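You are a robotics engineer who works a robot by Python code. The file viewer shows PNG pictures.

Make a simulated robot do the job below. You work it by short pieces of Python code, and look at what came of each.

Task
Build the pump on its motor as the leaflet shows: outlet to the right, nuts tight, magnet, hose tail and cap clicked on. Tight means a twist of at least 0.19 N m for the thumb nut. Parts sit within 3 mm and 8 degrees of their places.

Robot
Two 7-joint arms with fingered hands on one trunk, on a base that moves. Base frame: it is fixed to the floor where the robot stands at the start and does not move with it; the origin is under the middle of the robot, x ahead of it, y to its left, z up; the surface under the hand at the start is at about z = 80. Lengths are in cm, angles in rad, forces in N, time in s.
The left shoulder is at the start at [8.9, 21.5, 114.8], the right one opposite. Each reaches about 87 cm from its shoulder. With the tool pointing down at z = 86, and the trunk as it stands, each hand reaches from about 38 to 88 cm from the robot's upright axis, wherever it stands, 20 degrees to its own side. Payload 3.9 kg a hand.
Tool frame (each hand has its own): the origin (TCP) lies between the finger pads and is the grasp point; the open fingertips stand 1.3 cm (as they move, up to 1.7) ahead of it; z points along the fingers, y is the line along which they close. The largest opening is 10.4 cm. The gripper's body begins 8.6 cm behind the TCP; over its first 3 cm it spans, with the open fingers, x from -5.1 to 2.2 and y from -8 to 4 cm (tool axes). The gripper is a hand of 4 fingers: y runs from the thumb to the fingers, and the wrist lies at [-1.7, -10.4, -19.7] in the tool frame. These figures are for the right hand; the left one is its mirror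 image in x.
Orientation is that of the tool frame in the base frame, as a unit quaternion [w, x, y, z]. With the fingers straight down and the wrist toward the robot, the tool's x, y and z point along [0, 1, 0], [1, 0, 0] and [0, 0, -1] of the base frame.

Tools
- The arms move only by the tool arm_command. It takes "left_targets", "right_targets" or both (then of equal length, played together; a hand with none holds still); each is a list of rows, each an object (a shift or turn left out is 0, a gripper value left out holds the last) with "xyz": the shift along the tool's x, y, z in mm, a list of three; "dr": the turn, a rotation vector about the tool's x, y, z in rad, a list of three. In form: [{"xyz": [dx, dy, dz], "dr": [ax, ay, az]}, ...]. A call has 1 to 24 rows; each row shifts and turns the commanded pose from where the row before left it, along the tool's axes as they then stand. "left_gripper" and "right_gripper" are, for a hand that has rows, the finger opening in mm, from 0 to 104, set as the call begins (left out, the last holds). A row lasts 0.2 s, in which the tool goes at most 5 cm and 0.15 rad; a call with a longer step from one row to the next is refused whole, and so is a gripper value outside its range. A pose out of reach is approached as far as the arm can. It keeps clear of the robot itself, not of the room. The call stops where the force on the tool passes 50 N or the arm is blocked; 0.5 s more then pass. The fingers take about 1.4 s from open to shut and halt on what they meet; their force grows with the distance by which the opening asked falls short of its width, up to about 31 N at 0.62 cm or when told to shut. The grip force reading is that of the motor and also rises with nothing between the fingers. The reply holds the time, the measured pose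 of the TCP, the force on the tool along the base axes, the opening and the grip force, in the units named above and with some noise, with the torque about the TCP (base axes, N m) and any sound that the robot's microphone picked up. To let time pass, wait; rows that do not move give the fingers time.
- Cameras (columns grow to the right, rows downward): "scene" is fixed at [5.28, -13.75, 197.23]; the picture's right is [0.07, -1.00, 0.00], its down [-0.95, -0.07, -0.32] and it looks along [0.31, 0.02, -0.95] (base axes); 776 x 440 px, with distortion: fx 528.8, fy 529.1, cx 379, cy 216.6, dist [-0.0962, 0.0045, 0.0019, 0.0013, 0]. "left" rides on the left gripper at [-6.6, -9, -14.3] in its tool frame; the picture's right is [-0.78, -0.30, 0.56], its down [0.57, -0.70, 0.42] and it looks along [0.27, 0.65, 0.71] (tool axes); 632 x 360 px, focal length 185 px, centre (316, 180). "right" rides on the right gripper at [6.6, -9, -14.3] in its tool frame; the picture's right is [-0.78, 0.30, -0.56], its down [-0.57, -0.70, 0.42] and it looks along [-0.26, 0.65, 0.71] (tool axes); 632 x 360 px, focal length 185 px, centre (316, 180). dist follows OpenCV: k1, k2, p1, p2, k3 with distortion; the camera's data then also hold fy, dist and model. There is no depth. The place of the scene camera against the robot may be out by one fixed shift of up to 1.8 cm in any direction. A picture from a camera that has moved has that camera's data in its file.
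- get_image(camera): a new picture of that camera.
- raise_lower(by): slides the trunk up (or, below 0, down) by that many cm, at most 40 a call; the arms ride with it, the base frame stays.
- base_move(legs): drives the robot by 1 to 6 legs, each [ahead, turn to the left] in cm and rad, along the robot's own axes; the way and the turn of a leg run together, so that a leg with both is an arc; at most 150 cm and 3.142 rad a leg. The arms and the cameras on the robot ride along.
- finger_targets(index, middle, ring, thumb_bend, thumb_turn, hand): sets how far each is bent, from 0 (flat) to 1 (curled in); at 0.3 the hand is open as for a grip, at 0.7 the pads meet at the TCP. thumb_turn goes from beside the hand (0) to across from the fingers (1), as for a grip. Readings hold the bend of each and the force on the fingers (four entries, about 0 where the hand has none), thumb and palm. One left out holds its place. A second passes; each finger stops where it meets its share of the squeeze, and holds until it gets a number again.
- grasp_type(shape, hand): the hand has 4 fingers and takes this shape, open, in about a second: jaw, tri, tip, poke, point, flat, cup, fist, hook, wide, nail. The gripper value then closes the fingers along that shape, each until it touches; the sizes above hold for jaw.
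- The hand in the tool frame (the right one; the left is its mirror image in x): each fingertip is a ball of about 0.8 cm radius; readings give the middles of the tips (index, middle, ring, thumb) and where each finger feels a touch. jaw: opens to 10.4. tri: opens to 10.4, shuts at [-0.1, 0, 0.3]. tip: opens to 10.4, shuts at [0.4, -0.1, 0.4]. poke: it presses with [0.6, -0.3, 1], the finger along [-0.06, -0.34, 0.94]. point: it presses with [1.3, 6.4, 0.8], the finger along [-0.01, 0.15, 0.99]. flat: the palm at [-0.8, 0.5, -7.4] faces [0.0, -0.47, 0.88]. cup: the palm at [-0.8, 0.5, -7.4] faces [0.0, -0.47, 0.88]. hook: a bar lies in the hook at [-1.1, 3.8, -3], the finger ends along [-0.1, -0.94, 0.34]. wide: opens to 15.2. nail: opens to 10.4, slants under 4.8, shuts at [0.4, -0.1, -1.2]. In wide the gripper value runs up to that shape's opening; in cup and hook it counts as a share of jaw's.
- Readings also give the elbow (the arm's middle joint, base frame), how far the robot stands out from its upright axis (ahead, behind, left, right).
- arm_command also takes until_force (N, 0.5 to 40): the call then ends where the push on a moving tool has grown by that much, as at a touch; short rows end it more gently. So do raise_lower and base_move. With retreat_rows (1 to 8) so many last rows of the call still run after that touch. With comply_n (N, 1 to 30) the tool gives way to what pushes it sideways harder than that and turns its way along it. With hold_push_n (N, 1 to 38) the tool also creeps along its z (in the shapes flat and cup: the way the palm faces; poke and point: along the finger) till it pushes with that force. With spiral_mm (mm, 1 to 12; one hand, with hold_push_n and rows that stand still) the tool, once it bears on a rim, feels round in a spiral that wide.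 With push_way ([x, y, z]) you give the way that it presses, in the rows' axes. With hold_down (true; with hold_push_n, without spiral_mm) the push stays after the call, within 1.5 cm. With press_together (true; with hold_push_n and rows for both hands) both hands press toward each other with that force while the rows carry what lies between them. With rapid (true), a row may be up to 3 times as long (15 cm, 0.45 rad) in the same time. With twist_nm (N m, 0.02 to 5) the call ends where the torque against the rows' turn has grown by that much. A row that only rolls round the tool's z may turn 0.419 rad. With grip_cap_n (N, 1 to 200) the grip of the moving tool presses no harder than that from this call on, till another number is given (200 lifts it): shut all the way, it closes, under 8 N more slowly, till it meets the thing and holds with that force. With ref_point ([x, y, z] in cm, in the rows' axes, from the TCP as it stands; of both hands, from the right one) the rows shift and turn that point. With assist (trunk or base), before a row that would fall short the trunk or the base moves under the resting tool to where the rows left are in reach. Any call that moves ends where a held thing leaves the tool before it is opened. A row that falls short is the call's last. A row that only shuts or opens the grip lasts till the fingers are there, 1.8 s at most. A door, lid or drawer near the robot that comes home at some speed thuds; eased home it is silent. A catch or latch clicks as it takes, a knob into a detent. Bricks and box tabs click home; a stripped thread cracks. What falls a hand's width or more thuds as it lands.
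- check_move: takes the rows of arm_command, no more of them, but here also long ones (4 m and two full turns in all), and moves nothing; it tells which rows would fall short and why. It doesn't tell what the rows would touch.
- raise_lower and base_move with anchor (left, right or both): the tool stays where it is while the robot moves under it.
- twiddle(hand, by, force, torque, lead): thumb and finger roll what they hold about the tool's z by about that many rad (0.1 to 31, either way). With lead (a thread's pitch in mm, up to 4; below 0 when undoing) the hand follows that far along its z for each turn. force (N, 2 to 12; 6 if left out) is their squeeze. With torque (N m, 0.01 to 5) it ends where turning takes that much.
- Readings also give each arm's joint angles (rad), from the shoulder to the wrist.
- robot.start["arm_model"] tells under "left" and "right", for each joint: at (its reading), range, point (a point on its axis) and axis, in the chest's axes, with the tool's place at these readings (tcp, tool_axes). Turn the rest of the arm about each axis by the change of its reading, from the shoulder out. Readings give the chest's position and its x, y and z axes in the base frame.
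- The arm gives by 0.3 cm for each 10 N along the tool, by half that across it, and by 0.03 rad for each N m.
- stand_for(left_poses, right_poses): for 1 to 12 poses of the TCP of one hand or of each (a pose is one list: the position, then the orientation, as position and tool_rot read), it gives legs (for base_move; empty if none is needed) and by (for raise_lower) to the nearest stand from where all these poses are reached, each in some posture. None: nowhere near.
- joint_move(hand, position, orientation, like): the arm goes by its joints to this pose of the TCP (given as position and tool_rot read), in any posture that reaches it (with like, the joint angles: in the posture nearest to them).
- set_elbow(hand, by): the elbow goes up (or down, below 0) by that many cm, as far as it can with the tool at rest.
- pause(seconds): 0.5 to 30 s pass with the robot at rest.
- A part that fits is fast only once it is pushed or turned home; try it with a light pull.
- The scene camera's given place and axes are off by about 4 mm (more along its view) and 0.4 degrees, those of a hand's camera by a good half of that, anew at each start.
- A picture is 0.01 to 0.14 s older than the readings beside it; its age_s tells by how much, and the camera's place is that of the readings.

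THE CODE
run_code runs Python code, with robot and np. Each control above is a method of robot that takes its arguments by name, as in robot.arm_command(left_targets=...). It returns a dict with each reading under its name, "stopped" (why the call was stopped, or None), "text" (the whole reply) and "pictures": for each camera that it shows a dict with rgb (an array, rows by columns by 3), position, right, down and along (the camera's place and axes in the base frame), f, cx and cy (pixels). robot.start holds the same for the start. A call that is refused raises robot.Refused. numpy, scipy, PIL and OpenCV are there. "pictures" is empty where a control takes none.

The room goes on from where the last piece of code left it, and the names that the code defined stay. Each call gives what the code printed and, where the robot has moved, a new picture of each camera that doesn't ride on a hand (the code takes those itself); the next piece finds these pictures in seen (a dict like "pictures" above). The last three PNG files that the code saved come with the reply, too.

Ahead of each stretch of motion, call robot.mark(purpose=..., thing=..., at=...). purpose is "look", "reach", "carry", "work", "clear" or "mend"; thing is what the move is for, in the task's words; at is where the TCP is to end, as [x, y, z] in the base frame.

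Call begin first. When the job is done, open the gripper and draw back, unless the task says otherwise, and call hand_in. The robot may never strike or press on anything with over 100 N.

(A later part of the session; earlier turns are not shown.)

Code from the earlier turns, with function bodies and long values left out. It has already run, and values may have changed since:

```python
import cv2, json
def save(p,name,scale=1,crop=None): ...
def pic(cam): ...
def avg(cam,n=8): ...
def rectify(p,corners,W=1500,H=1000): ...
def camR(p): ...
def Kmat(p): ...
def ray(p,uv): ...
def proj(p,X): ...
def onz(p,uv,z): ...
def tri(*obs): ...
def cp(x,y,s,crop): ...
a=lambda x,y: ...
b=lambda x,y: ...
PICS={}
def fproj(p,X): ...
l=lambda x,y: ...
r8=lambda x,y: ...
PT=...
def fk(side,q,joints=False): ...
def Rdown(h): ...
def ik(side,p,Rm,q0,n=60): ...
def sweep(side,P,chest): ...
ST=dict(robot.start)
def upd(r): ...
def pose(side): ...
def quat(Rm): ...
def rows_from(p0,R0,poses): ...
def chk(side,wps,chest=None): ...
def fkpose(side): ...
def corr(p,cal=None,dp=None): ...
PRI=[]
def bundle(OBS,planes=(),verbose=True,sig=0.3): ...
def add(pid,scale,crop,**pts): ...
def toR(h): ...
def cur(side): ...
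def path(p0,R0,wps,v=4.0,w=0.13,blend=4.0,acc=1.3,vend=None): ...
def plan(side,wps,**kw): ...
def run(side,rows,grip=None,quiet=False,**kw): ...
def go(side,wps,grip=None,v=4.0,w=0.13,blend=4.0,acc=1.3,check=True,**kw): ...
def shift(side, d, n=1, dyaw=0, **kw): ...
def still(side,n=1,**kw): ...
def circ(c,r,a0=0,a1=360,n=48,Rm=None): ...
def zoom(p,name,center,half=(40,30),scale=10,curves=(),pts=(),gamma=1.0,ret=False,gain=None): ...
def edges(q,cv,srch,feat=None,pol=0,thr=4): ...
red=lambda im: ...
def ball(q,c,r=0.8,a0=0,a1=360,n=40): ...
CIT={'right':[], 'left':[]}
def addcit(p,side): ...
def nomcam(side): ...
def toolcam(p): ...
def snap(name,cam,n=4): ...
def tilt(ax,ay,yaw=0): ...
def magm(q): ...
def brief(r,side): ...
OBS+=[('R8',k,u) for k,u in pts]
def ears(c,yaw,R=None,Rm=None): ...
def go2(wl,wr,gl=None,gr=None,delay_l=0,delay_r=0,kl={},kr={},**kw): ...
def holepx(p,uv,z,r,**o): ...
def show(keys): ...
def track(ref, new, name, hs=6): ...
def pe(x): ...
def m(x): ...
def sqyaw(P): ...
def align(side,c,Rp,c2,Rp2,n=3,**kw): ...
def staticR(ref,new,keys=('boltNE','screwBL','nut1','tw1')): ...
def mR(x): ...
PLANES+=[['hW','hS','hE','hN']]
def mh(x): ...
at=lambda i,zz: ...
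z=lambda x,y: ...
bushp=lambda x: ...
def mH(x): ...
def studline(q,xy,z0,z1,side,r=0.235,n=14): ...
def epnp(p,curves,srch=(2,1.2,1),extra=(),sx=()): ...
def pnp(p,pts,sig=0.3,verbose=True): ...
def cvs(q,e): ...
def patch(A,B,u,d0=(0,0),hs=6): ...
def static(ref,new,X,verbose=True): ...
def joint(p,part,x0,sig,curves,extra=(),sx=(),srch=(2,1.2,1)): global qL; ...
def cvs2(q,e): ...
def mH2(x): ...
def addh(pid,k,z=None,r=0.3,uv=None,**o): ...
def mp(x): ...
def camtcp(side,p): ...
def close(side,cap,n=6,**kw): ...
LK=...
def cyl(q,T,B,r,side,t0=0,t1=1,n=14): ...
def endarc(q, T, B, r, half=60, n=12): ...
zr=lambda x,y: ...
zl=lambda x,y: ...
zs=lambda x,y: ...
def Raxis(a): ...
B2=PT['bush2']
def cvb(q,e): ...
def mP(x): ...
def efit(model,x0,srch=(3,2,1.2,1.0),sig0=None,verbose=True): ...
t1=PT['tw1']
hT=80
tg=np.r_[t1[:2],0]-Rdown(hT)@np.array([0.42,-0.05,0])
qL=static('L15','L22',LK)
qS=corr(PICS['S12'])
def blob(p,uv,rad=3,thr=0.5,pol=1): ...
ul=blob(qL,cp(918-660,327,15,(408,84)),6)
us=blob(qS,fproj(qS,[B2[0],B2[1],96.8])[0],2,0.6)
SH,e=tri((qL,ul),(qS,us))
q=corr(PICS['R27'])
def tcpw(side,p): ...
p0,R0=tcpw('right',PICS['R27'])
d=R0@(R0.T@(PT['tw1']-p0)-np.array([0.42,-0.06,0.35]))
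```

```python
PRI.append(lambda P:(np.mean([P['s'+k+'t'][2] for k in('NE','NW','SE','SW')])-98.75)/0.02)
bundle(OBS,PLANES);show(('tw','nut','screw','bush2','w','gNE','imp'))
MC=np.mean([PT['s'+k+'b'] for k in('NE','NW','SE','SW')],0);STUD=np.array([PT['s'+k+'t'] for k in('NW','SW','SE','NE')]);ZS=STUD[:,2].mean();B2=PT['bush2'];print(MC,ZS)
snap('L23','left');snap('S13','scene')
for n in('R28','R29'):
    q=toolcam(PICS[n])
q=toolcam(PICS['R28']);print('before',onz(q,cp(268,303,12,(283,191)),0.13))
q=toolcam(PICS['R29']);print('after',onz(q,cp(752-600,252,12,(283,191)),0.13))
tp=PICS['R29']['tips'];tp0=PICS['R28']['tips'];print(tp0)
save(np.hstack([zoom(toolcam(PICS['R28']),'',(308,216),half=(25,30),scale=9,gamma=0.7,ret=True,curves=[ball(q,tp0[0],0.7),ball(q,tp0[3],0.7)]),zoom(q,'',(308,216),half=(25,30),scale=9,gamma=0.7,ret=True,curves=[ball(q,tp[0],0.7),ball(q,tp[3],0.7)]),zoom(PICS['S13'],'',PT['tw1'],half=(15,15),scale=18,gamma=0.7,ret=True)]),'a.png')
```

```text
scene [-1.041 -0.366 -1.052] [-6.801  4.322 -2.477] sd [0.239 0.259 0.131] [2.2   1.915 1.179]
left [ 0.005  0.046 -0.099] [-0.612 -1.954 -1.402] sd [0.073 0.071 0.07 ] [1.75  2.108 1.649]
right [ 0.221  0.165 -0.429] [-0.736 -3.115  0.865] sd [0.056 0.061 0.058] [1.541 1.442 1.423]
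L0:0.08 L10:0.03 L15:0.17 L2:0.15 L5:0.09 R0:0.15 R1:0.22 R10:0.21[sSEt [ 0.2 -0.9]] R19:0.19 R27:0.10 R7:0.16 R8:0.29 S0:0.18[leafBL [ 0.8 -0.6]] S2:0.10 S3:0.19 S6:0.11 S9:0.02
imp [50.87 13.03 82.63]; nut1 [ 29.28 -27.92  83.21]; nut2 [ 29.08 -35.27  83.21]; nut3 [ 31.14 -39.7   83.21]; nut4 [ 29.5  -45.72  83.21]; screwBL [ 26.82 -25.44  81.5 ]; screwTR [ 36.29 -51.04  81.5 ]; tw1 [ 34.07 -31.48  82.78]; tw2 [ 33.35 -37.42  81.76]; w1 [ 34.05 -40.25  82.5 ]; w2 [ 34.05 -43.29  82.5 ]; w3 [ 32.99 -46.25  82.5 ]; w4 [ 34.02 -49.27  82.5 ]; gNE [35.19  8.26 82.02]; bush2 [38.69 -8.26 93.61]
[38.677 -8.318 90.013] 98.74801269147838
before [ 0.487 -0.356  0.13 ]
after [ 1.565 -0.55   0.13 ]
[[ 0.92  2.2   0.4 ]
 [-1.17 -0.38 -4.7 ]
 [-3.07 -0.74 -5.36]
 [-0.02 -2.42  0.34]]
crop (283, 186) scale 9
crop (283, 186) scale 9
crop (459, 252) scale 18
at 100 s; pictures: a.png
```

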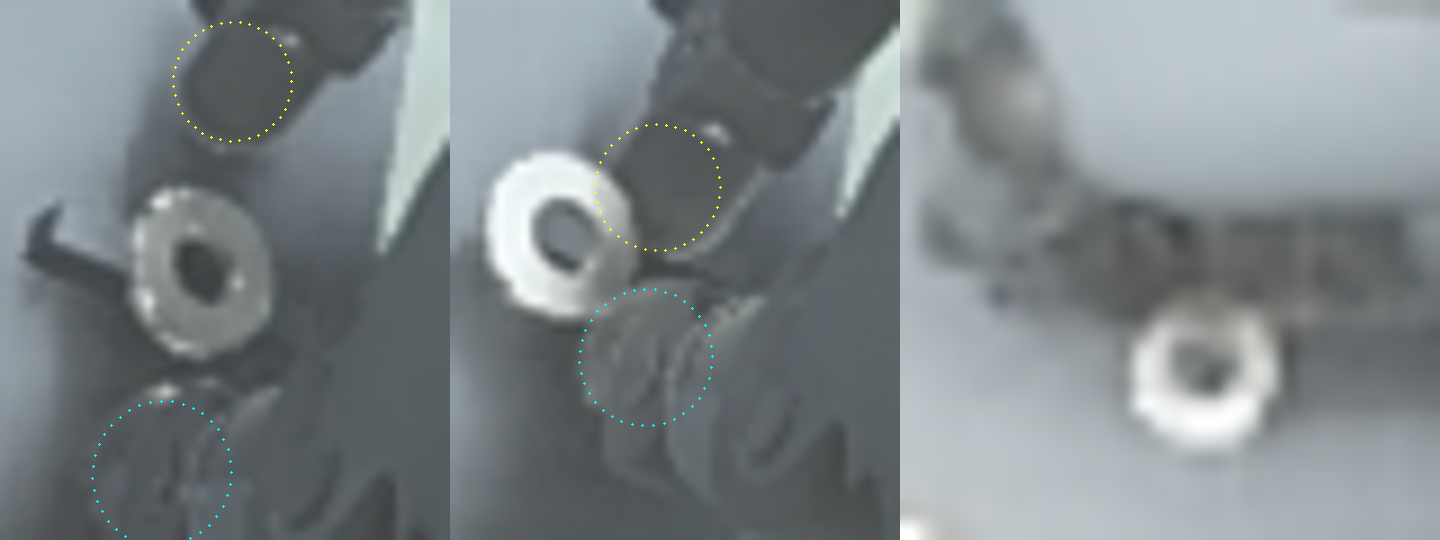

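```python
robot.mark(purpose='mend',thing='thrust washer',at=[33.4,-31.6,85])
still('right',1,grip=26,quiet=True)
shift('right',[-0.6,0,2.6],n=3)
r=upd(robot.grasp_type(shape='nail',hand='right'));print(ST['right_fingertips'],ST['right_bend'])
r=still('right',1,grip=29);print(ST['right_fingertips'],ST['right_bend'])
snap('R30','right');snap('L24','left');snap('S14','scene')
q=toolcam(PICS['R30']);tp=PICS['R30']['tips']
save(np.hstack([zoom(q,'',(310,216),half=(45,45),scale=8,gamma=0.7,ret=True,curves=[ball(q,tp[0],0.7),ball(q,tp[3],0.7)]),zoom(PICS['L24'],'',PT['tw1']+[0,0,2],half=(30,30),scale=12,gamma=0.7,ret=True)]),'a.png')
```

```text
[right] t=101.9 p=[ 34.01 -31.49  85.48] h=80.3 zax=[0.001 0.002] F=[0.4, -0.6, 0.1] M=[0.01, -0.02, 0.0] w=2.81 gf=0.0 ff=[0.0, 0.0, 0.0, 0.1, 0.1, 0.0]
   >> right joints allow a turn about the tool's z of: [0.524, -2.618]
[[1.17, 5.85, 0.36], [-1.14, -0.43, -4.61], [-2.99, -0.67, -5.43], [0.02, -5.8, 0.08]] [0.32, 0.93, 0.95, 0.36, 0.98]
[right] t=104.8 p=[ 33.97 -31.43  85.42] h=80.3 zax=[-0.002  0.004] F=[0.08, 0.1, 0.06] M=[-0.04, 0.02, 0.03] w=2.85 gf=0.0 ff=[0.0, 0.1, 0.0, 0.0, 0.0, 0.1]
   >> right joints allow a turn about the tool's z of: [0.524, -2.618]
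[[0.9, 2.07, -1.19], [-1.14, -0.43, -4.61], [-2.99, -0.67, -5.43], [0.11, -2.3, -1.35]] [0.71, 0.93, 0.95, 0.5, 1.0]
crop (265, 171) scale 8
crop (495, 19) scale 12
at 105 s; pictures: scene, a.png
```

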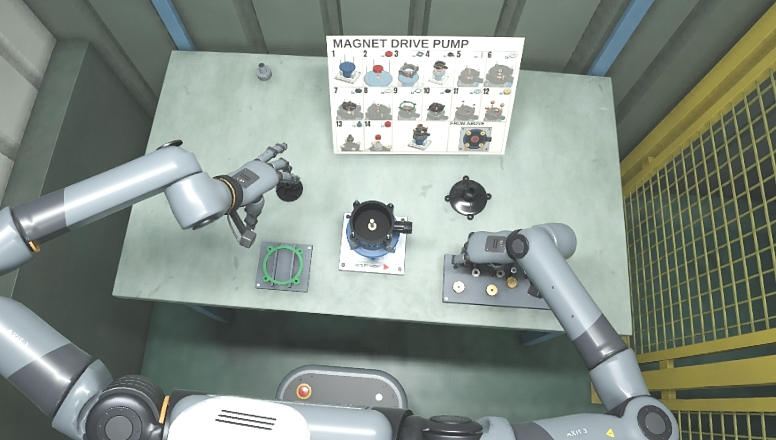

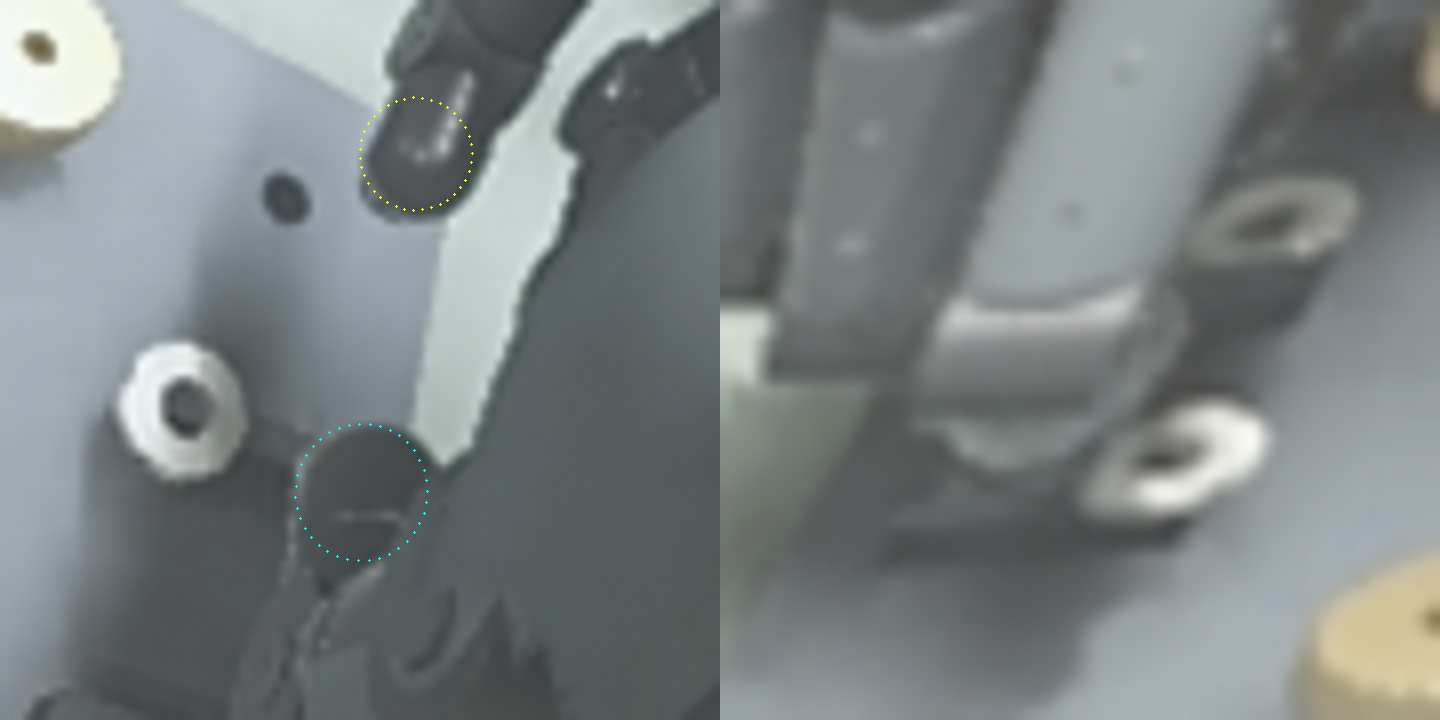

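```python
for n in('R27','R28','R29','R30'):
    p=PICS[n];print(n,'tw1',fproj(corr(p),PT['tw1'])[0],'nut2',fproj(corr(p),PT['nut2'])[0],holepx(p,tuple(fproj(corr(p),PT['nut2'])[0]),83.2,.25)[0],'tcp',p['tcp'],tcpw('right',p)[0],p.get('dp'))
print(nomcam('right'),cp(268,303,12,(283,191)))
for k,r_ in(('nut2',.25),('nut3',.25),('tw2',.39),('nut1',.24),('screwBL',.33)): addh('R30',k,r=r_)
for k,r_ in(('nut2',.25),('nut3',.25),('tw2',.39),('nut1',.24),('screwBL',.33),('tw1',.39)): addh('R28',k,r=r_)
addh('R30','tw1b',82.78,0.39,cp(187,407,8,(265,171)));addh('S14','tw1b',82.78,0.9,tuple(fproj(corr(PICS['S14']),[33.0,-31.6,82.8])[0]))
qL=static('L15','L24',LK);PICS['L24']['dp']=np.zeros(6)
print(tri((corr(PICS['R30']),[o[2] for o in OBS if o[:2]==('R30','tw1b')][0]),(qL,cp(1170-720,457,12,(495,19)))))
bundle(OBS,PLANES);show(('tw','nut'))
for n in('R27','R28','R30'):
    p=PICS[n];p0,R0=tcpw('right',p);print(n,p0,p['tcp'],R0.T@(PT['tw1']-p0),R0.T@(PT['tw1b']-p0))
```

```text
R27 tw1 [295.155 220.605] nut2 [236.863 238.854] (np.float64(236.89444068745001), np.float64(238.85083009299314)) tcp [ 34.405 -31.558  85.349] [ 34.372 -31.547  85.451] [ 0.016  0.018  0.011  0.    -0.     0.001]
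R28 tw1 [306.321 214.857] nut2 [243.035 233.852] (np.float64(242.4649018940213), np.float64(233.99455112407293)) tcp [ 34.522 -31.476  82.903] [ 34.499 -31.342  82.862] None
R29 tw1 [306.648 212.898] nut2 [243.537 231.377] (np.float64(242.97847219564056), np.float64(233.18768616736568)) tcp [ 34.542 -31.483  82.836] [ 34.555 -31.501  82.769] None
R30 tw1 [297.588 222.197] nut2 [240.391 240.844] (np.float64(240.58510786003916), np.float64(242.53645062322272)) tcp [ 33.972 -31.431  85.416] [ 34.039 -31.497  85.475] None
(array([  6.58 ,  -8.966, -14.369]), array([[-0.776,  0.296, -0.557],
       [-0.573, -0.701,  0.425],
       [-0.265,  0.649,  0.713]])) (304.875, 215.79166666666666)
nut2 [0.2 1.7] 0.25; nut3 [0.2 1.9] 0.27; tw2 [0.1 1.4] 0.4; nut1 [0.3 1.2] 0.24; screwBL [0.3 1. ] 0.31; nut2 [-0.6  0.1] 0.25; nut3 [-0.7 -0.8] 0.27; tw2 [-1.  -0.3] 0.38; nut1 [-0.7  0.7] 0.24; screwBL [-0.4  0.3] 0.28; tw1 [-1.3  0.6] 0.36; tw1b [-0.1  0. ] 0.4; tw1b [0.3 0.5] 0.91; static n 17 [ 0.007 -0.001 -0.01 ] [0.166 0.071 0.064]
(array([ 32.923, -31.849,  82.821]), array([0.017, 0.017]))
scene [-1.057 -0.36  -1.063] [-6.919  4.224 -2.318] sd [0.239 0.259 0.127] [2.192 1.908 1.151]
left [ 0.003  0.044 -0.101] [-0.585 -1.771 -1.296] sd [0.072 0.071 0.07 ] [1.75  2.089 1.637]
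right [ 0.229  0.156 -0.434] [-0.983 -3.187  1.055] sd [0.054 0.061 0.057] [1.523 1.431 1.396]
L0:0.08 L10:0.03 L15:0.17 L2:0.15 L5:0.09 R0:0.15 R1:0.22 R10:0.21[sSEt [ 0.2 -0.9]] R19:0.20 R27:0.09 R28:0.11 R30:0.05 R7:0.16 R8:0.29 S0:0.19[leafBL [ 0.8 -0.6]] S14:0.04 S2:0.10 S3:0.19 S6:0.11 S9:0.02
nut1 [ 29.3  -27.92  83.16]; nut2 [ 29.09 -35.28  83.17]; nut3 [ 31.15 -39.71  83.16]; nut4 [ 29.52 -45.73  83.16]; tw1 [ 34.1  -31.48  82.68]; tw2 [ 33.37 -37.43  81.7 ]; tw1b [ 32.93 -31.69  82.7 ]
R27 [ 34.38  -31.57   85.419] [ 34.405 -31.558  85.349] [0.287 0.039 2.738] [ 1.408 -0.371  2.723]
R28 [ 34.522 -31.387  82.982] [ 34.522 -31.476  82.903] [ 0.397 -0.161  0.302] [ 1.519 -0.571  0.286]
R30 [ 33.977 -31.413  85.474] [ 33.972 -31.431  85.416] [-0.141 -0.048  2.793] [ 0.98  -0.458  2.779]
at 105 s; pictures: none, as the robot has not moved
```

```python
qR=corr(PICS['R30']);qS=corr(PICS['S14'])
def ringm(qs,ro,ri,th,arcs=None):
    def m(x):
        Rm=tilt(x[3],x[4]);out=[]
        for i,q in enumerate(qs):
            v=Rm.T@(x[:3]-q['position']);a=np.degrees(np.arctan2(v[1],v[0]));n=Rm[:,2]*th/2
            cs=[circ(x[:3]+n,ro,a-75,a+75,16,Rm),circ(x[:3]-n,ro,a+105,a+255,16,Rm)]
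            if q['cam']!='scene': cs+=[circ(x[:3]-n,ri,a-60,a+60,10,Rm),circ(x[:3]+n,ri,a+120,a+240,10,Rm)]
            out+=[(q,c_,{}) for c_ in cs]
        return out
    return m
m=lambda x:ringm([qR,qL,qS],x[5],x[6],x[7])(x)
x=efit(m,[32.93,-31.75,82.72,0,0,0.9,0.43,0.2],sig0=[.2,.2,.2,.01,.01,.05,.05,.1],srch=(1.5,1));TW=x
p0,R0=tcpw('right',PICS['R30'])
d=R0@(R0.T@(x[:3]-p0)-np.array([0.48,-0.11,0]));print(d)
robot.mark(purpose='mend',thing='thrust washer',at=list(p0+d))
pc,Rc=cur('right');p1=pc+[d[0],d[1],-2.0]
ps=[(pc+[d[0]*.6,d[1]*.6,-0.7],Rc),(p1,Rc)]+[(p1-[0,0,k],Rc) for k in np.arange(0.4,3.0,0.25)]
r=run('right',rows_from(pc,Rc,ps),grip=27,until_force=2.0);print(ST['right_fingertips'])
snap('R31','right')
q=toolcam(PICS['R31']);tp=PICS['R31']['tips']
save(zoom(q,'',(310,210),half=(40,40),scale=8,gamma=0.7,ret=True,curves=[ball(q,tp[0],0.7),ball(q,tp[3],0.7)]),'a.png')
```

```text
fit [ 32.865 -31.762  82.835  -0.001   0.002   0.86    0.429   0.158] sd [0.012 0.01  0.015 0.009 0.01  0.014 0.018 0.052] med px 0.18 n [16, 16, 10, 10, 16, 16, 8, 10, 16, 16]
[-0.62  -0.322 -2.639]
[right] t=108.0 p=[ 33.31 -31.72  81.69] h=80.2 zax=[-0.001  0.003] F=[-0.4, 0.6, 0.1] M=[0.01, 0.01, -0.01] w=2.71 gf=0.0 ff=[0.0, 0.0, 0.0, 0.0, 0.5, 0.0]
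   touch [None, None, None, [-0.11, -3.66, -0.85]]
   >> right joints allow a turn about the tool's z of: [0.524, -2.618] | stopped in row 11 (right hand): the force on the tool changed by as much as was asked; the commanded pose now lies on the row's line, as far along as the tool got
[[0.89, 2.02, -1.17], [-1.14, -0.43, -4.61], [-2.99, -0.67, -5.43], [0.15, -2.16, -1.25]]
crop (270, 170) scale 8
at 108 s; pictures: scene, a.png
```

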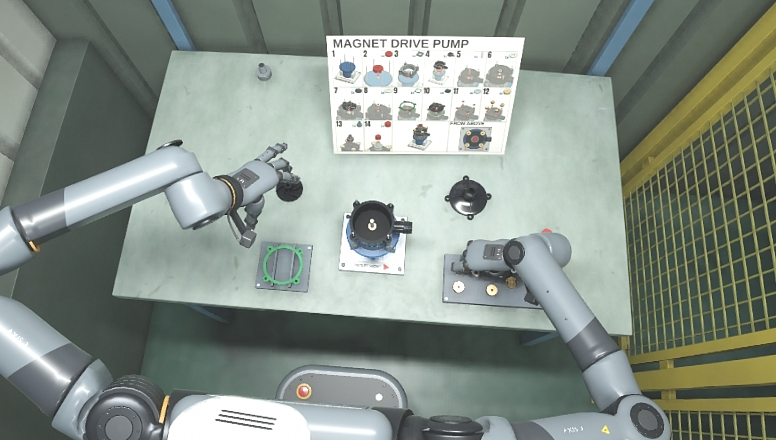

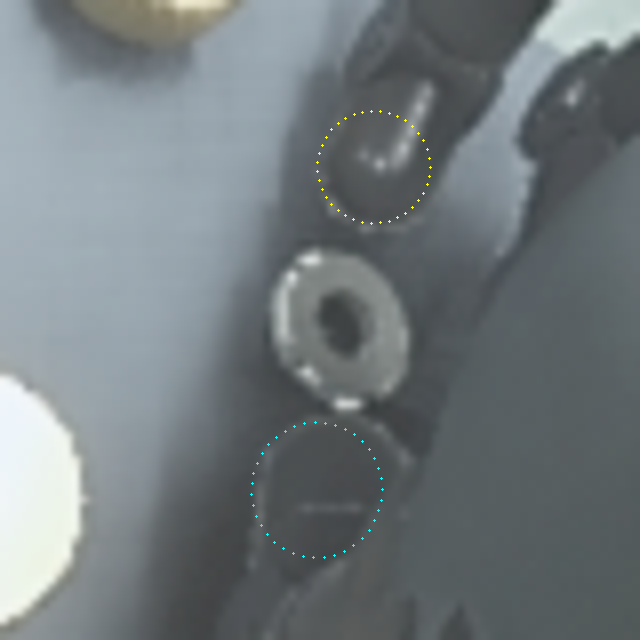

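```python
q=toolcam(PICS['R31']);w_=onz(q,cp(341,326,8,(270,170)),-1.08);print(w_)
pc,Rc=cur('right');d=Rc@np.array([w_[0]-0.5,(w_[1]+0.1)*0.7,0])
shift('right',[d[0],d[1],0.38],n=1,quiet=True)
close('right',5)
snap('R32','right')
q=toolcam(PICS['R32']);tp=PICS['R32']['tips']
save(zoom(q,'',(310,210),half=(30,30),scale=10,gamma=0.7,ret=True,curves=[ball(q,tp[0],0.7),ball(q,tp[3],0.7)]),'a.png')
```

```text
[ 0.489 -0.149 -1.08 ]
[right] t=110.2 p=[ 33.37 -31.8   82.02] h=80.2 zax=[-0.001  0.004] F=[-0.03, -0.08, 0.51] M=[0.03, 0.02, 0.0] w=0.93 gf=5.8 ff=[4.5, 0.0, 0.0, 0.0, 6.1, 0.0]
   touch [[1.01, 0.42, -0.62], None, None, [0.35, -1.18, -0.69]]
   >> right joints allow a turn about the tool's z of: [0.524, -2.618]
   tips [[0.83, 0.89, -1.16], [-1.08, -0.26, -5.16], [-2.97, -0.63, -5.88], [0.07, -1.73, -1.39]]
crop (280, 180) scale 10
at 110 s; pictures: scene, a.png
```

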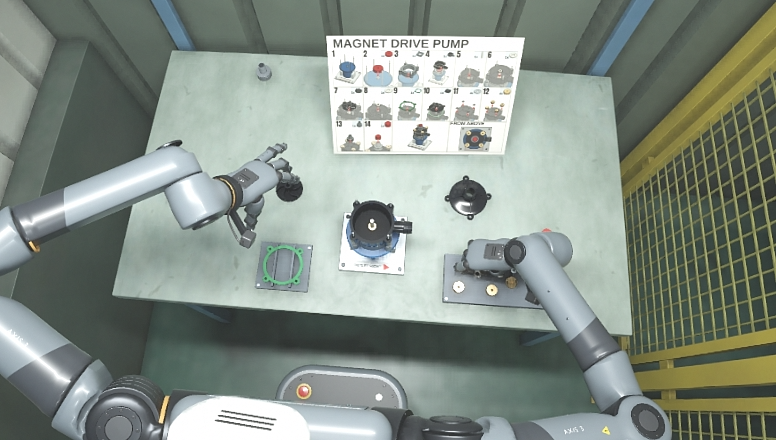

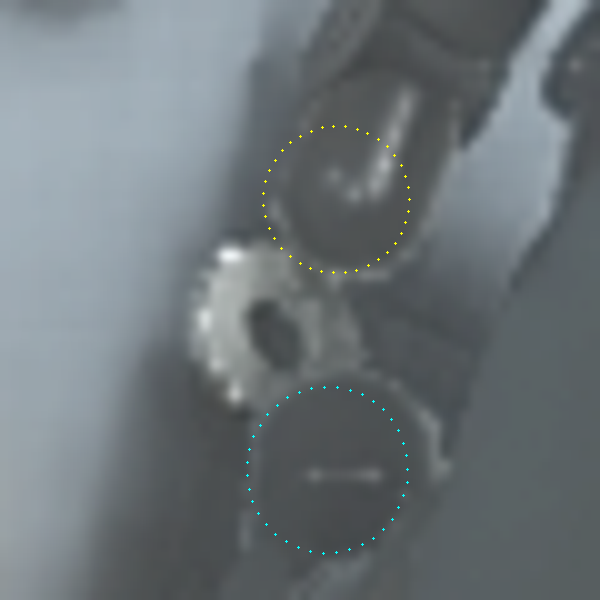

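```python
SH=np.array([38.62,-8.23,97.1])
p0,R0=cur('right');ih=np.array([0.68,-0.38,-0.66]);hW=90;tg=SH+[0,0,1.2]-Rdown(hW)@ih
robot.mark(purpose='carry',thing='thrust washer',at=[tg[0],tg[1],tg[2]-1.6])
r=shift('right',[0,0,2.4],n=3)
if ST['right_finger forces'][0]>2 and ST['right_grip_width']>0.6:
    go('right',[(p0[0],p0[1],92,82),(36,-21,102,hW),(tg[0],tg[1],102.5,hW),(tg[0],tg[1],tg[2],hW)],blend=3,v=3.0,acc=0.8)
snap('R33','right');snap('L25','left');snap('S15','scene')
save(np.hstack([zoom(PICS['R33'],'',(298,216),half=(35,30),scale=8,gamma=0.6,ret=True),zoom(PICS['L25'],'',(425,103),half=(24,24),scale=10,gamma=0.6,ret=True),zoom(PICS['S15'],'',(372,220),half=(12,12),scale=20,gamma=0.6,ret=True)]),'a.png')
```

```text
[right] t=111.4 p=[ 33.4  -31.87  83.85] h=80.2 zax=[-0.002  0.004] F=[0.2, -0.7, -0.5] M=[-0.01, -0.01, 0.04] w=0.0 gf=2.7 ff=[0.1, 0.0, 0.0, 0.0, 0.1, 0.1]
   >> right joints allow a turn about the tool's z of: [0.524, -2.618] | stopped in row 3 (right hand): the held thing left the tool; the commanded pose is now the measured one
crop (263, 186) scale 8
crop (401, 79) scale 10
crop (360, 208) scale 20
at 111 s; pictures: scene, a.png
```

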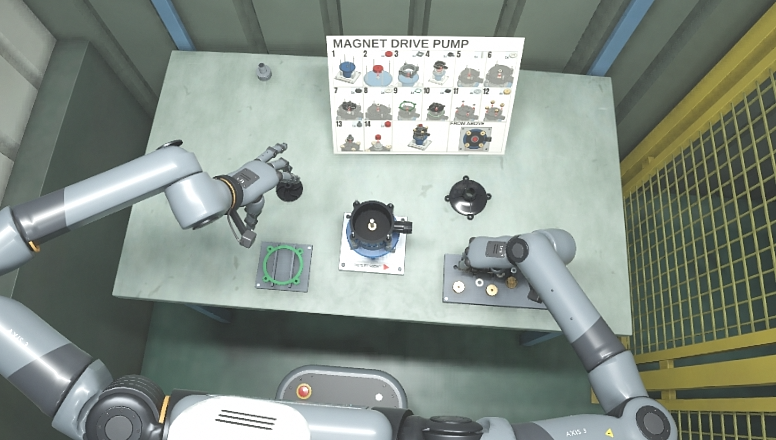

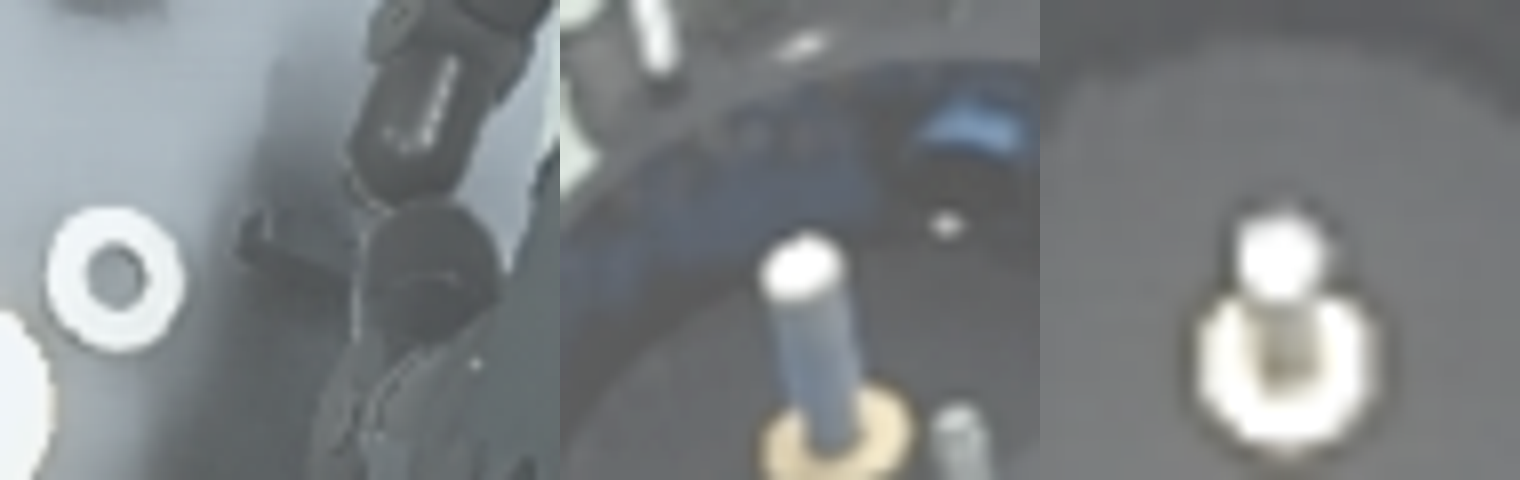

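```python
def relpnp(pid,keys):
    p=PICS[pid];pts=[]
    for k,r_ in keys:
        u0=fproj(corr(p),PT[k])[0]
        if 8<u0[0]<624 and 8<u0[1]<352: pts.append((k,holepx(p,tuple(u0),PT[k][2],r_)[0]))
    return pnp(p,pts)
TK=[('nut2',.25),('nut3',.25),('nut1',.24),('screwBL',.31)]
qR=relpnp('R33',TK);qS=corr(PICS['S15']);qL=static('L15','L25',LK)
c=onz(qR,cp(116,278,8,(263,186)),81.72);print(c)
m=lambda x:ringm([qR,qS,qL],x[5],x[6],x[7])(x)
x=efit(m,[*c,0,0,0.87,0.43,0.16],sig0=[.2,.2,.2,.003,.003,.05,.05,.05],srch=(1.5,1));TW=x
def ortho(p,x0,x1,y0,y1,z,res=60,q=None):
    q=q or corr(p);X,Y=np.meshgrid(np.arange(x1,x0,-1/res),np.arange(y1,y0,-1/res),indexing='ij');uv=fproj(q,np.c_[X.ravel(),Y.ravel(),np.full(X.size,z)]).reshape(*X.shape,2).astype(np.float32)
    im=cv2.remap(q['rgb'],uv[...,0],uv[...,1],cv2.INTER_CUBIC)
    for xx in range(int(np.ceil(x0)),int(x1)+1): cv2.putText(im,str(xx),(0,int((x1-xx)*res)+4),0,0.4,(255,0,0));cv2.line(im,(18,int((x1-xx)*res)),(28,int((x1-xx)*res)),(255,0,0))
    for yy in range(int(np.ceil(y0)),int(y1)+1): cv2.putText(im,str(yy),(int((y1-yy)*res)-14,12),0,0.4,(255,0,0));cv2.line(im,(int((y1-yy)*res),14),(int((y1-yy)*res),24),(255,0,0))
    return im
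save(ortho(PICS['R10'],26,38,-46,-25,82.6,50),'a.png')
for h in(160,150,-15):print(h,chk('right',[(31.2,-32.6,85,(80+h)/2),(31.2,-32.6,84,h),(31.2,-32.6,81,h),(31.2,-32.6,90,h),(38.9,-8.2,102,90)])[:200])
```

```text
pnp [ 0.031 -0.066  0.006] [-0.841 -0.573  0.069] res [-0.1 -0.1  0.1  0.   0.  -0.2  0.   0.1]
static n 17 [ 0.01  -0.004 -0.   ] [ 0.153  0.02  -0.056]
[ 30.94  -32.707  81.72 ]
fit [ 30.872 -32.774  81.933   0.      0.      0.86    0.441   0.15 ] sd [0.01  0.009 0.012 0.003 0.003 0.011 0.013 0.036] med px 0.14 n [16, 16, 10, 10, 16, 16, 15, 16, 9, 10]
160 every row is in reach
150 every row is in reach
-15 every row is in reach
at 111 s; pictures: scene, a.png
```

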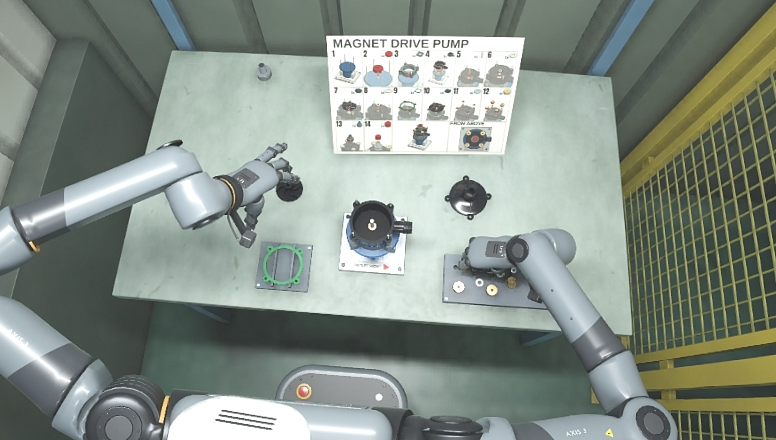

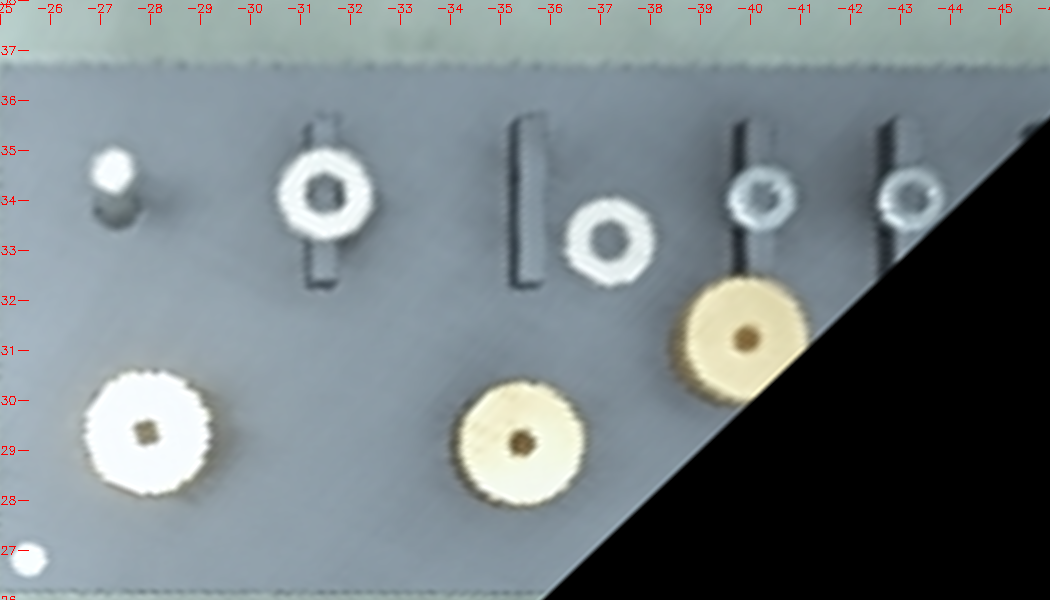

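```python
W=np.array([30.9,-32.74,81.75]);hW=-15;ihx=np.array([0.33,-0.1,0]);tg=W-Rdown(hW)@ihx
robot.mark(purpose='mend',thing='thrust washer',at=[tg[0],tg[1],81.1])
go('right',[(32.2,-32.3,85,35),(tg[0],tg[1],84.5,hW),(tg[0],tg[1],82.3,hW)],grip=28,blend=1)
snap('R34','right')
q=toolcam(PICS['R34']);tp=PICS['R34']['tips'];print(tp)
save(zoom(q,'',(305,215),half=(45,45),scale=7,gamma=0.7,ret=True,curves=[ball(q,tp[0],0.7),ball(q,tp[3],0.7)]),'a.png')
```

```text
[right] t=115.0 p=[ 30.79 -32.99  82.3 ] h=-14.7 zax=[ 0.003 -0.   ] F=[0.4, -0.2, -0.2] M=[0.0, -0.02, 0.02] w=2.8 gf=0.1 ff=[0.0, 0.1, 0.0, 0.0, 0.0, 0.0]
   >> right joints allow a turn about the tool's z of: [1.745, -0.873]
[[ 0.91  1.95 -1.21]
 [-1.05 -0.3  -4.57]
 [-2.96 -0.71 -5.34]
 [-0.01 -2.31 -1.3 ]]
crop (260, 170) scale 7
at 115 s; pictures: scene, a.png
```

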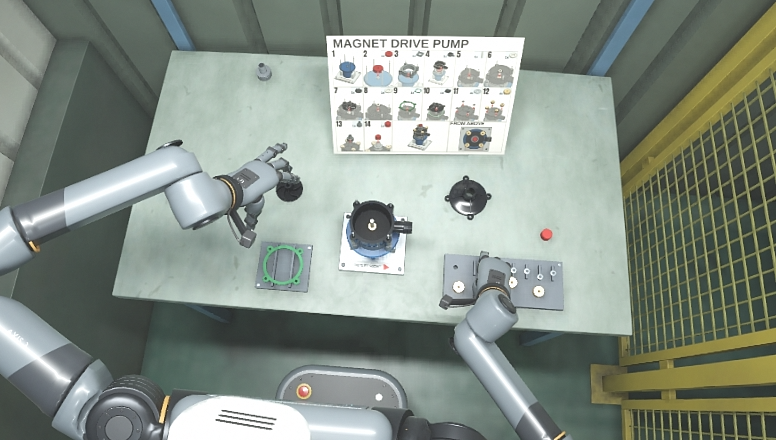

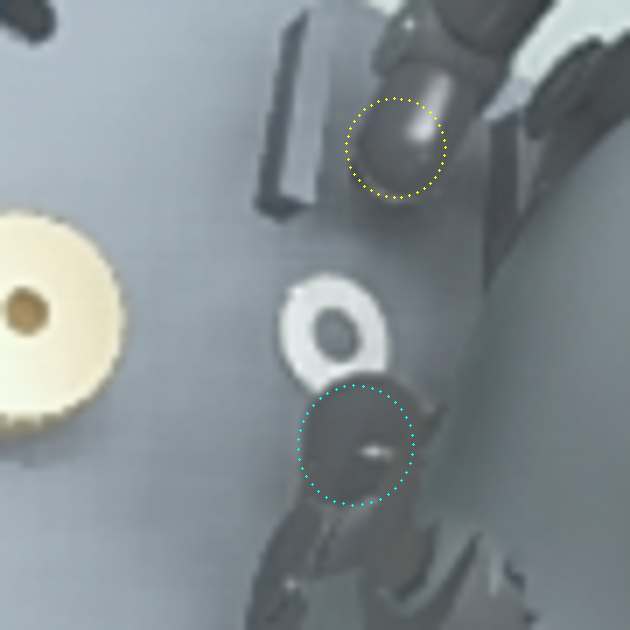

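```python
w_=onz(q,cp(336,336,7,(260,170)),0.55);print(w_)
pc,Rc=cur('right');d=Rc@np.array([w_[0]-0.33,(w_[1]+0.15),0]);print(d)
p1=pc+[d[0],d[1],-0.4]
r=run('right',rows_from(pc,Rc,[(p1-[0,0,k],Rc) for k in np.arange(0,1.5,0.2)]),until_force=3);print(ST['right_fingertips'])
snap('R35','right');q=toolcam(PICS['R35']);tp=PICS['R35']['tips']
im1=zoom(q,'',(310,210),half=(30,35),scale=9,gamma=0.7,ret=True,curves=[ball(q,tp[0],0.7),ball(q,tp[3],0.7)])
save(im1,'a.png')
```

```text
[-0.034 -0.083  0.55 ]
[-0.027 -0.369  0.   ]
[right] t=117.1 p=[ 30.91 -33.36  81.15] h=-15.2 zax=[0.003 0.001] F=[0.2, 0.2, 0.1] M=[0.01, -0.01, 0.01] w=2.79 gf=0.0 ff=[1.2, 0.0, 0.0, 0.1, 0.1, 0.0]
   touch [[1.17, 1.67, -0.41], None, None, None]
   >> right joints allow a turn about the tool's z of: [1.745, -0.873] | stopped in row 8 (right hand): the force on the tool changed by as much as was asked; the commanded pose now lies on the row's line, as far along as the tool got
[[0.84, 2.07, -1.19], [-1.05, -0.3, -4.57], [-2.96, -0.71, -5.34], [-0.01, -2.31, -1.3]]
crop (280, 175) scale 9
at 117 s; pictures: scene, a.png
```

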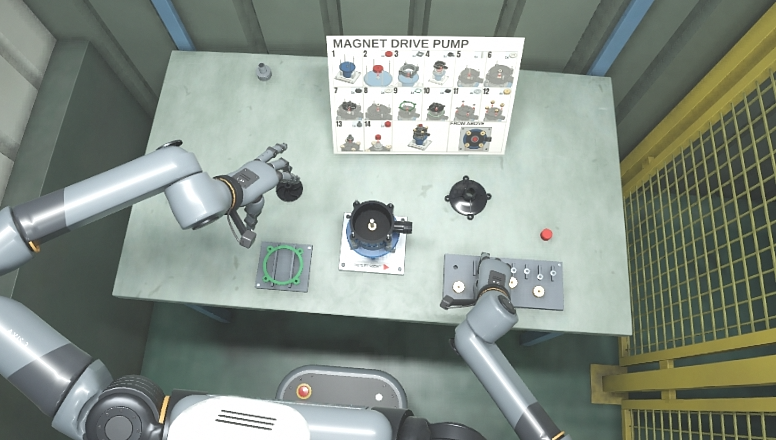

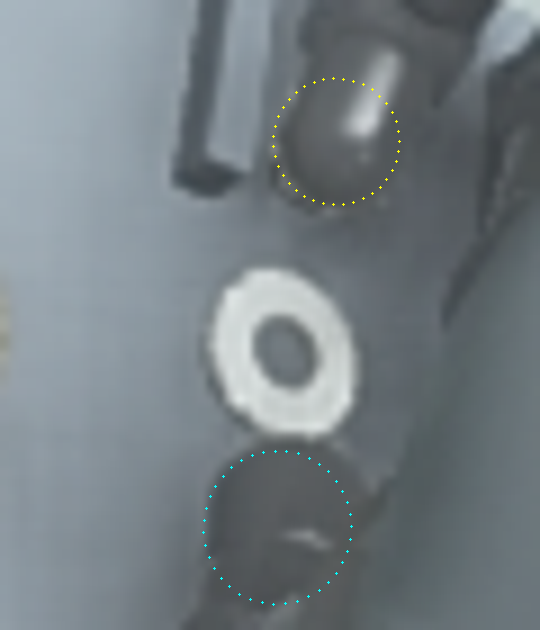

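```python
print('in hand',onz(q,cp(285,351,9,(280,175)),-0.49))
for n in('R34','R35'):
    qq=relpnp(n,[('nut1',.25),('screwBL',.31),('boltSE',.45),('boltNE',.45)]);p0,R0=tcpw('right',PICS[n]);print(p0,PICS[n]['tcp'],R0.T@(np.r_[W[:2],81.64]-p0))
print(onz(qq,cp(285,351,9,(280,175)),81.64))
print([ (np.round(t,2)) for t,_ in CIT['right'][-14:]])
save(PICS['R35'],'a.png',3,(0,0,400,360))
```

```text
in hand [ 0.205 -0.12  -0.49 ]
pnp [-0.117 -0.116  0.054] [-0.198  0.421  2.056] res [ 0.3 -0.3 -0.2 -0.2 -0.1  0.2 -0.   0.2]
[ 30.981 -32.714  82.318] [ 30.789 -32.99   82.296] [-0.045 -0.072  0.678]
pnp [-0.065 -0.115  0.085] [0.117 0.631 2.37 ] res [ 0.1 -0.2 -0.  -0.   0.1 -0.1 -0.4  0.5]
[ 30.966 -33.122  81.22 ] [ 30.914 -33.357  81.154] [ 0.351 -0.163 -0.42 ]
[ 30.937 -32.933  81.64 ]
[array([  6.65,  -9.19, -14.39]), array([  6.52,  -9.15, -14.33]), array([  6.58,  -9.09, -14.23]), array([  6.56,  -9.1 , -14.23]), array([  6.59,  -9.02, -14.38]), array([  6.68,  -8.93, -14.48]), array([  6.63,  -8.84, -14.32]), array([  6.58,  -8.97, -14.3 ]), array([  6.53,  -8.97, -14.45]), array([  6.61,  -8.92, -14.44]), array([  6.45,  -8.93, -14.45]), array([  6.58,  -8.96, -14.31]), array([  6.79,  -8.9 , -14.45]), array([  6.75,  -9.09, -14.48])]
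at 117 s; pictures: a.png
```

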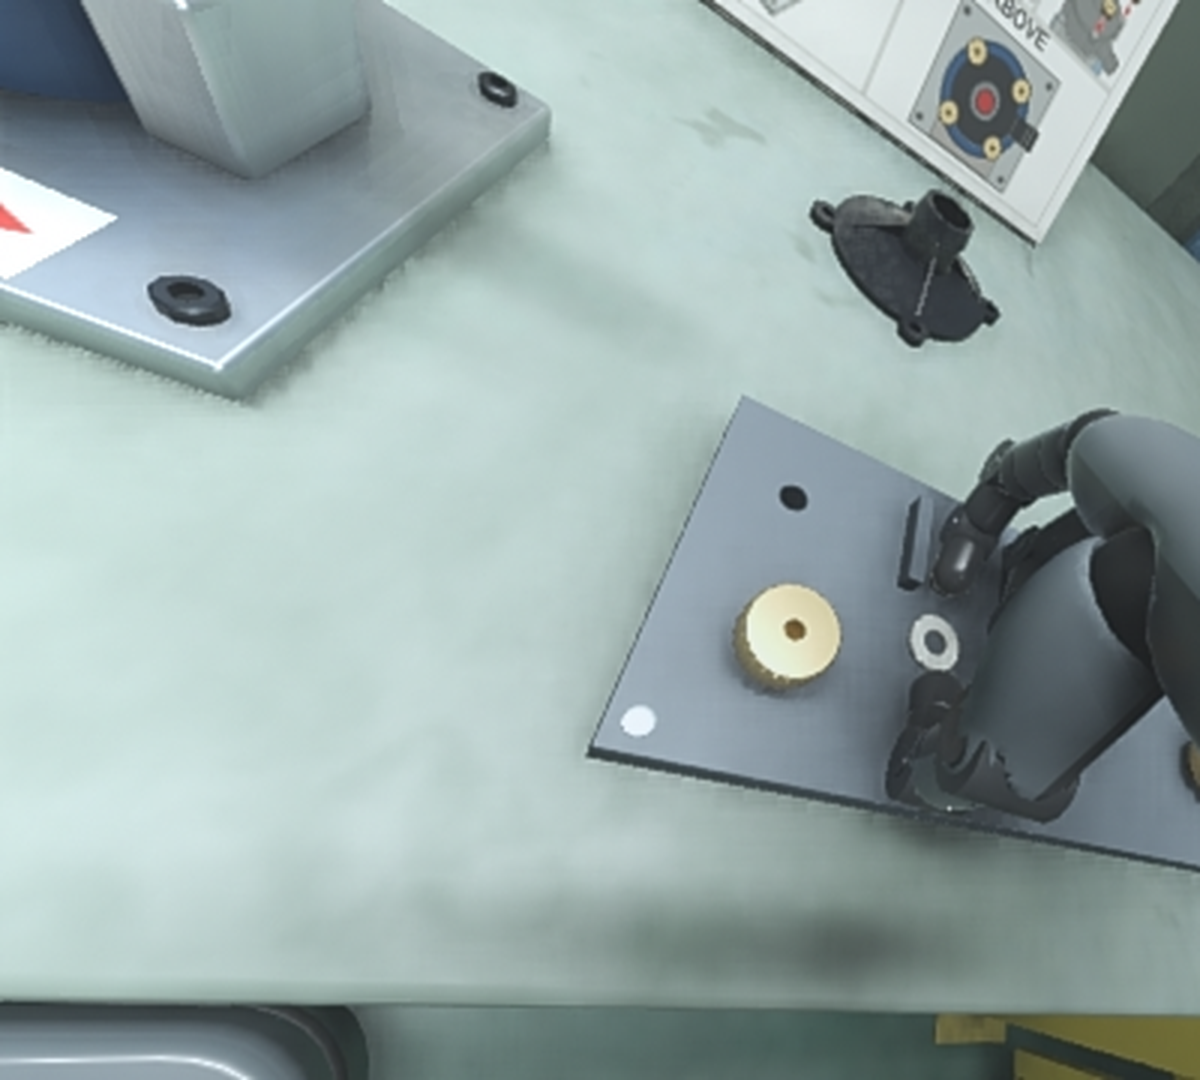

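```python
r=run('right',[{'xyz':[-0.5,0,0]}]+[{'xyz':[0,0,0]}]*3,grip=0,grip_cap_n=5,hold_push_n=3);print(ST['right_fingertips'])
snap('R36','right');q=toolcam(PICS['R36']);tp=PICS['R36']['tips']
save(zoom(q,'',(310,210),half=(30,35),scale=9,gamma=0.7,ret=True,curves=[ball(q,tp[0],0.7),ball(q,tp[3],0.7)]),'a.png')
```

```text
[right] t=118.9 p=[ 30.78 -33.41  81.12] h=-15.2 zax=[0.001 0.001] F=[0.32, -0.34, 2.85] M=[0.05, -0.02, 0.02] w=1.12 gf=4.5 ff=[4.9, 0.0, 0.0, 0.1, 6.0, 0.0]
   touch [[0.58, 0.6, -0.51], None, None, [0.46, -1.31, -0.47]]
   >> right joints allow a turn about the tool's z of: [1.745, -0.873]
[[0.72, 0.96, -1.18], [-1.13, -0.36, -5.25], [-2.91, -0.61, -6.14], [-0.05, -1.63, -1.3]]
crop (280, 175) scale 9
at 119 s; pictures: scene, a.png
```

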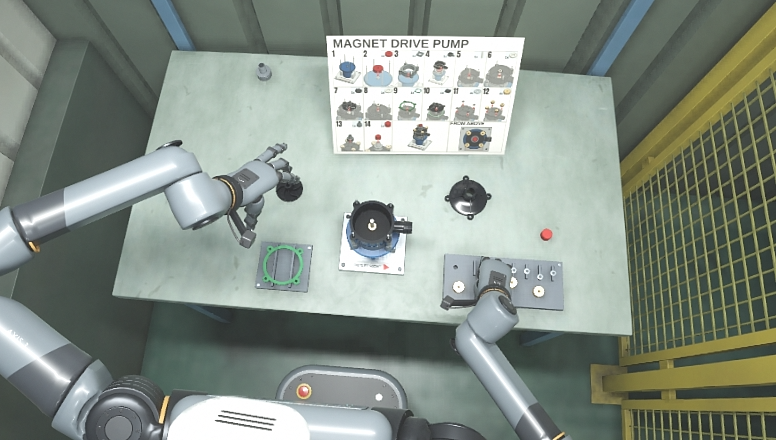

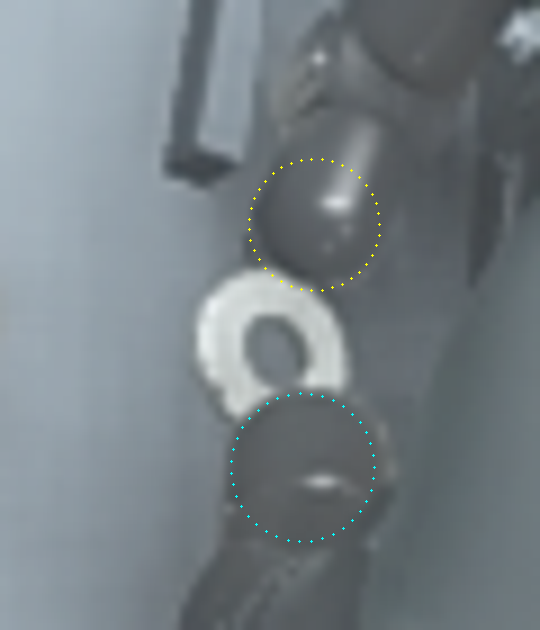

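```python
print('in hand',onz(q,cp(274,349,9,(280,175)),-0.52))
robot.mark(purpose='carry',thing='thrust washer',at=[38.95,-8.1,96.3])
r=shift('right',[0,0,0.9],n=2);print(ST['right_fingertips'])
snap('R37','right');q=toolcam(PICS['R37']);tp=PICS['R37']['tips']
save(zoom(q,'',(310,210),half=(30,35),scale=9,gamma=0.7,ret=True,curves=[ball(q,tp[0],0.7),ball(q,tp[3],0.7)]),'a.png')
```

```text
in hand [ 0.347 -0.197 -0.52 ]
[right] t=119.6 p=[ 30.82 -33.45  81.86] h=-15.3 zax=[ 0.001 -0.001] F=[1.1, -0.8, -0.1] M=[0.0, 0.0, 0.02] w=1.04 gf=4.8 ff=[3.9, 0.0, 0.1, 0.0, 3.8, 0.1]
   touch [[0.54, 0.47, -0.54], None, None, [0.47, -1.27, -0.36]]
   >> right joints allow a turn about the tool's z of: [1.745, -0.873]
[[0.72, 0.96, -1.18], [-1.07, -0.21, -5.54], [-3.06, -0.5, -6.25], [0.0, -1.75, -1.32]]
crop (280, 175) scale 9
at 120 s; pictures: scene, a.png
```

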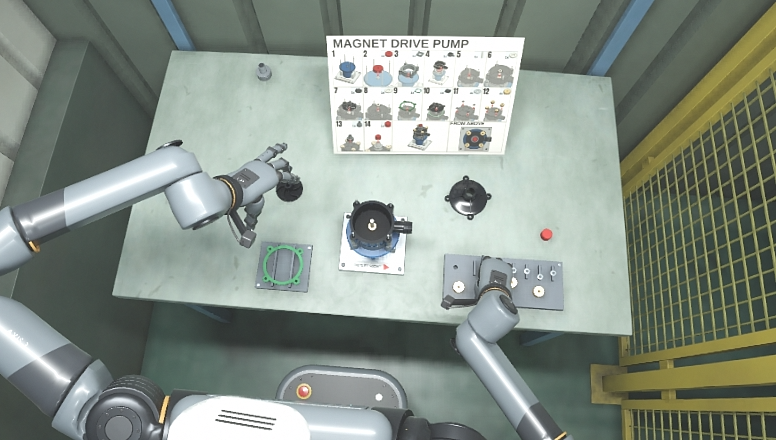

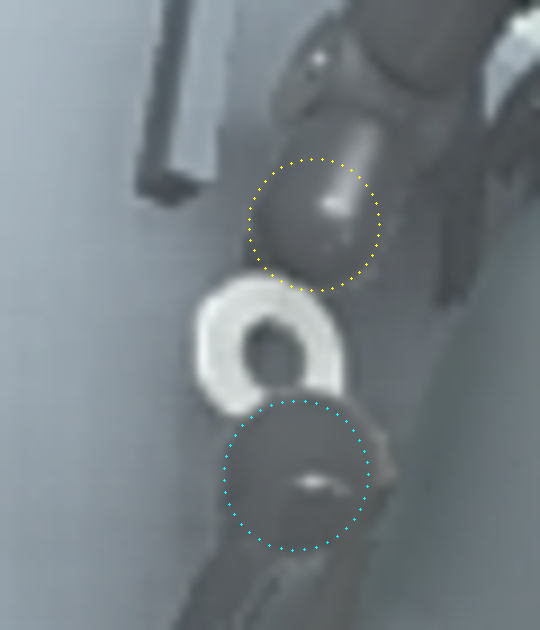

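```python
p0,R0=cur('right');ih=np.array([0.42,-0.3,-0.47]);hW=86;tg=SH+[0,0,1.0]-Rdown(hW)@ih
r=go('right',[(p0[0],p0[1],85,-10),(33,-27,86,45)],blend=1.5,v=2.0,acc=0.8)
snap('R38','right');q=toolcam(PICS['R38']);im1=zoom(q,'',(310,210),half=(30,30),scale=8,gamma=0.7,ret=True)
print(holepx(dict(PICS['R38'],dp=np.zeros(6)),cp(274,352,9,(280,175)),cur('right')[0][2]+0.47,0.42),cp(274,352,9,(280,175)))
save(im1,'a.png')
```

```text
[right] t=122.3 p=[ 33.   -26.97  86.07] h=45.3 zax=[ 0.002 -0.004] F=[-0.5, 0.6, 0.3] M=[0.0, 0.03, 0.03] w=1.0 gf=5.0 ff=[4.0, 0.0, 0.1, 0.0, 3.9, 0.0]
   touch [[0.52, 0.51, -0.48], None, None, [0.47, -1.33, -0.41]]
   >> right joints allow a turn about the tool's z of: [1.92, -3.491]
crop (280, 180) scale 8
((np.float64(310.0964064964503), np.float64(213.8005881515155)), np.float64(0.41521685904907407)) (310.0, 213.66666666666666)
at 122 s; pictures: scene, a.png
```

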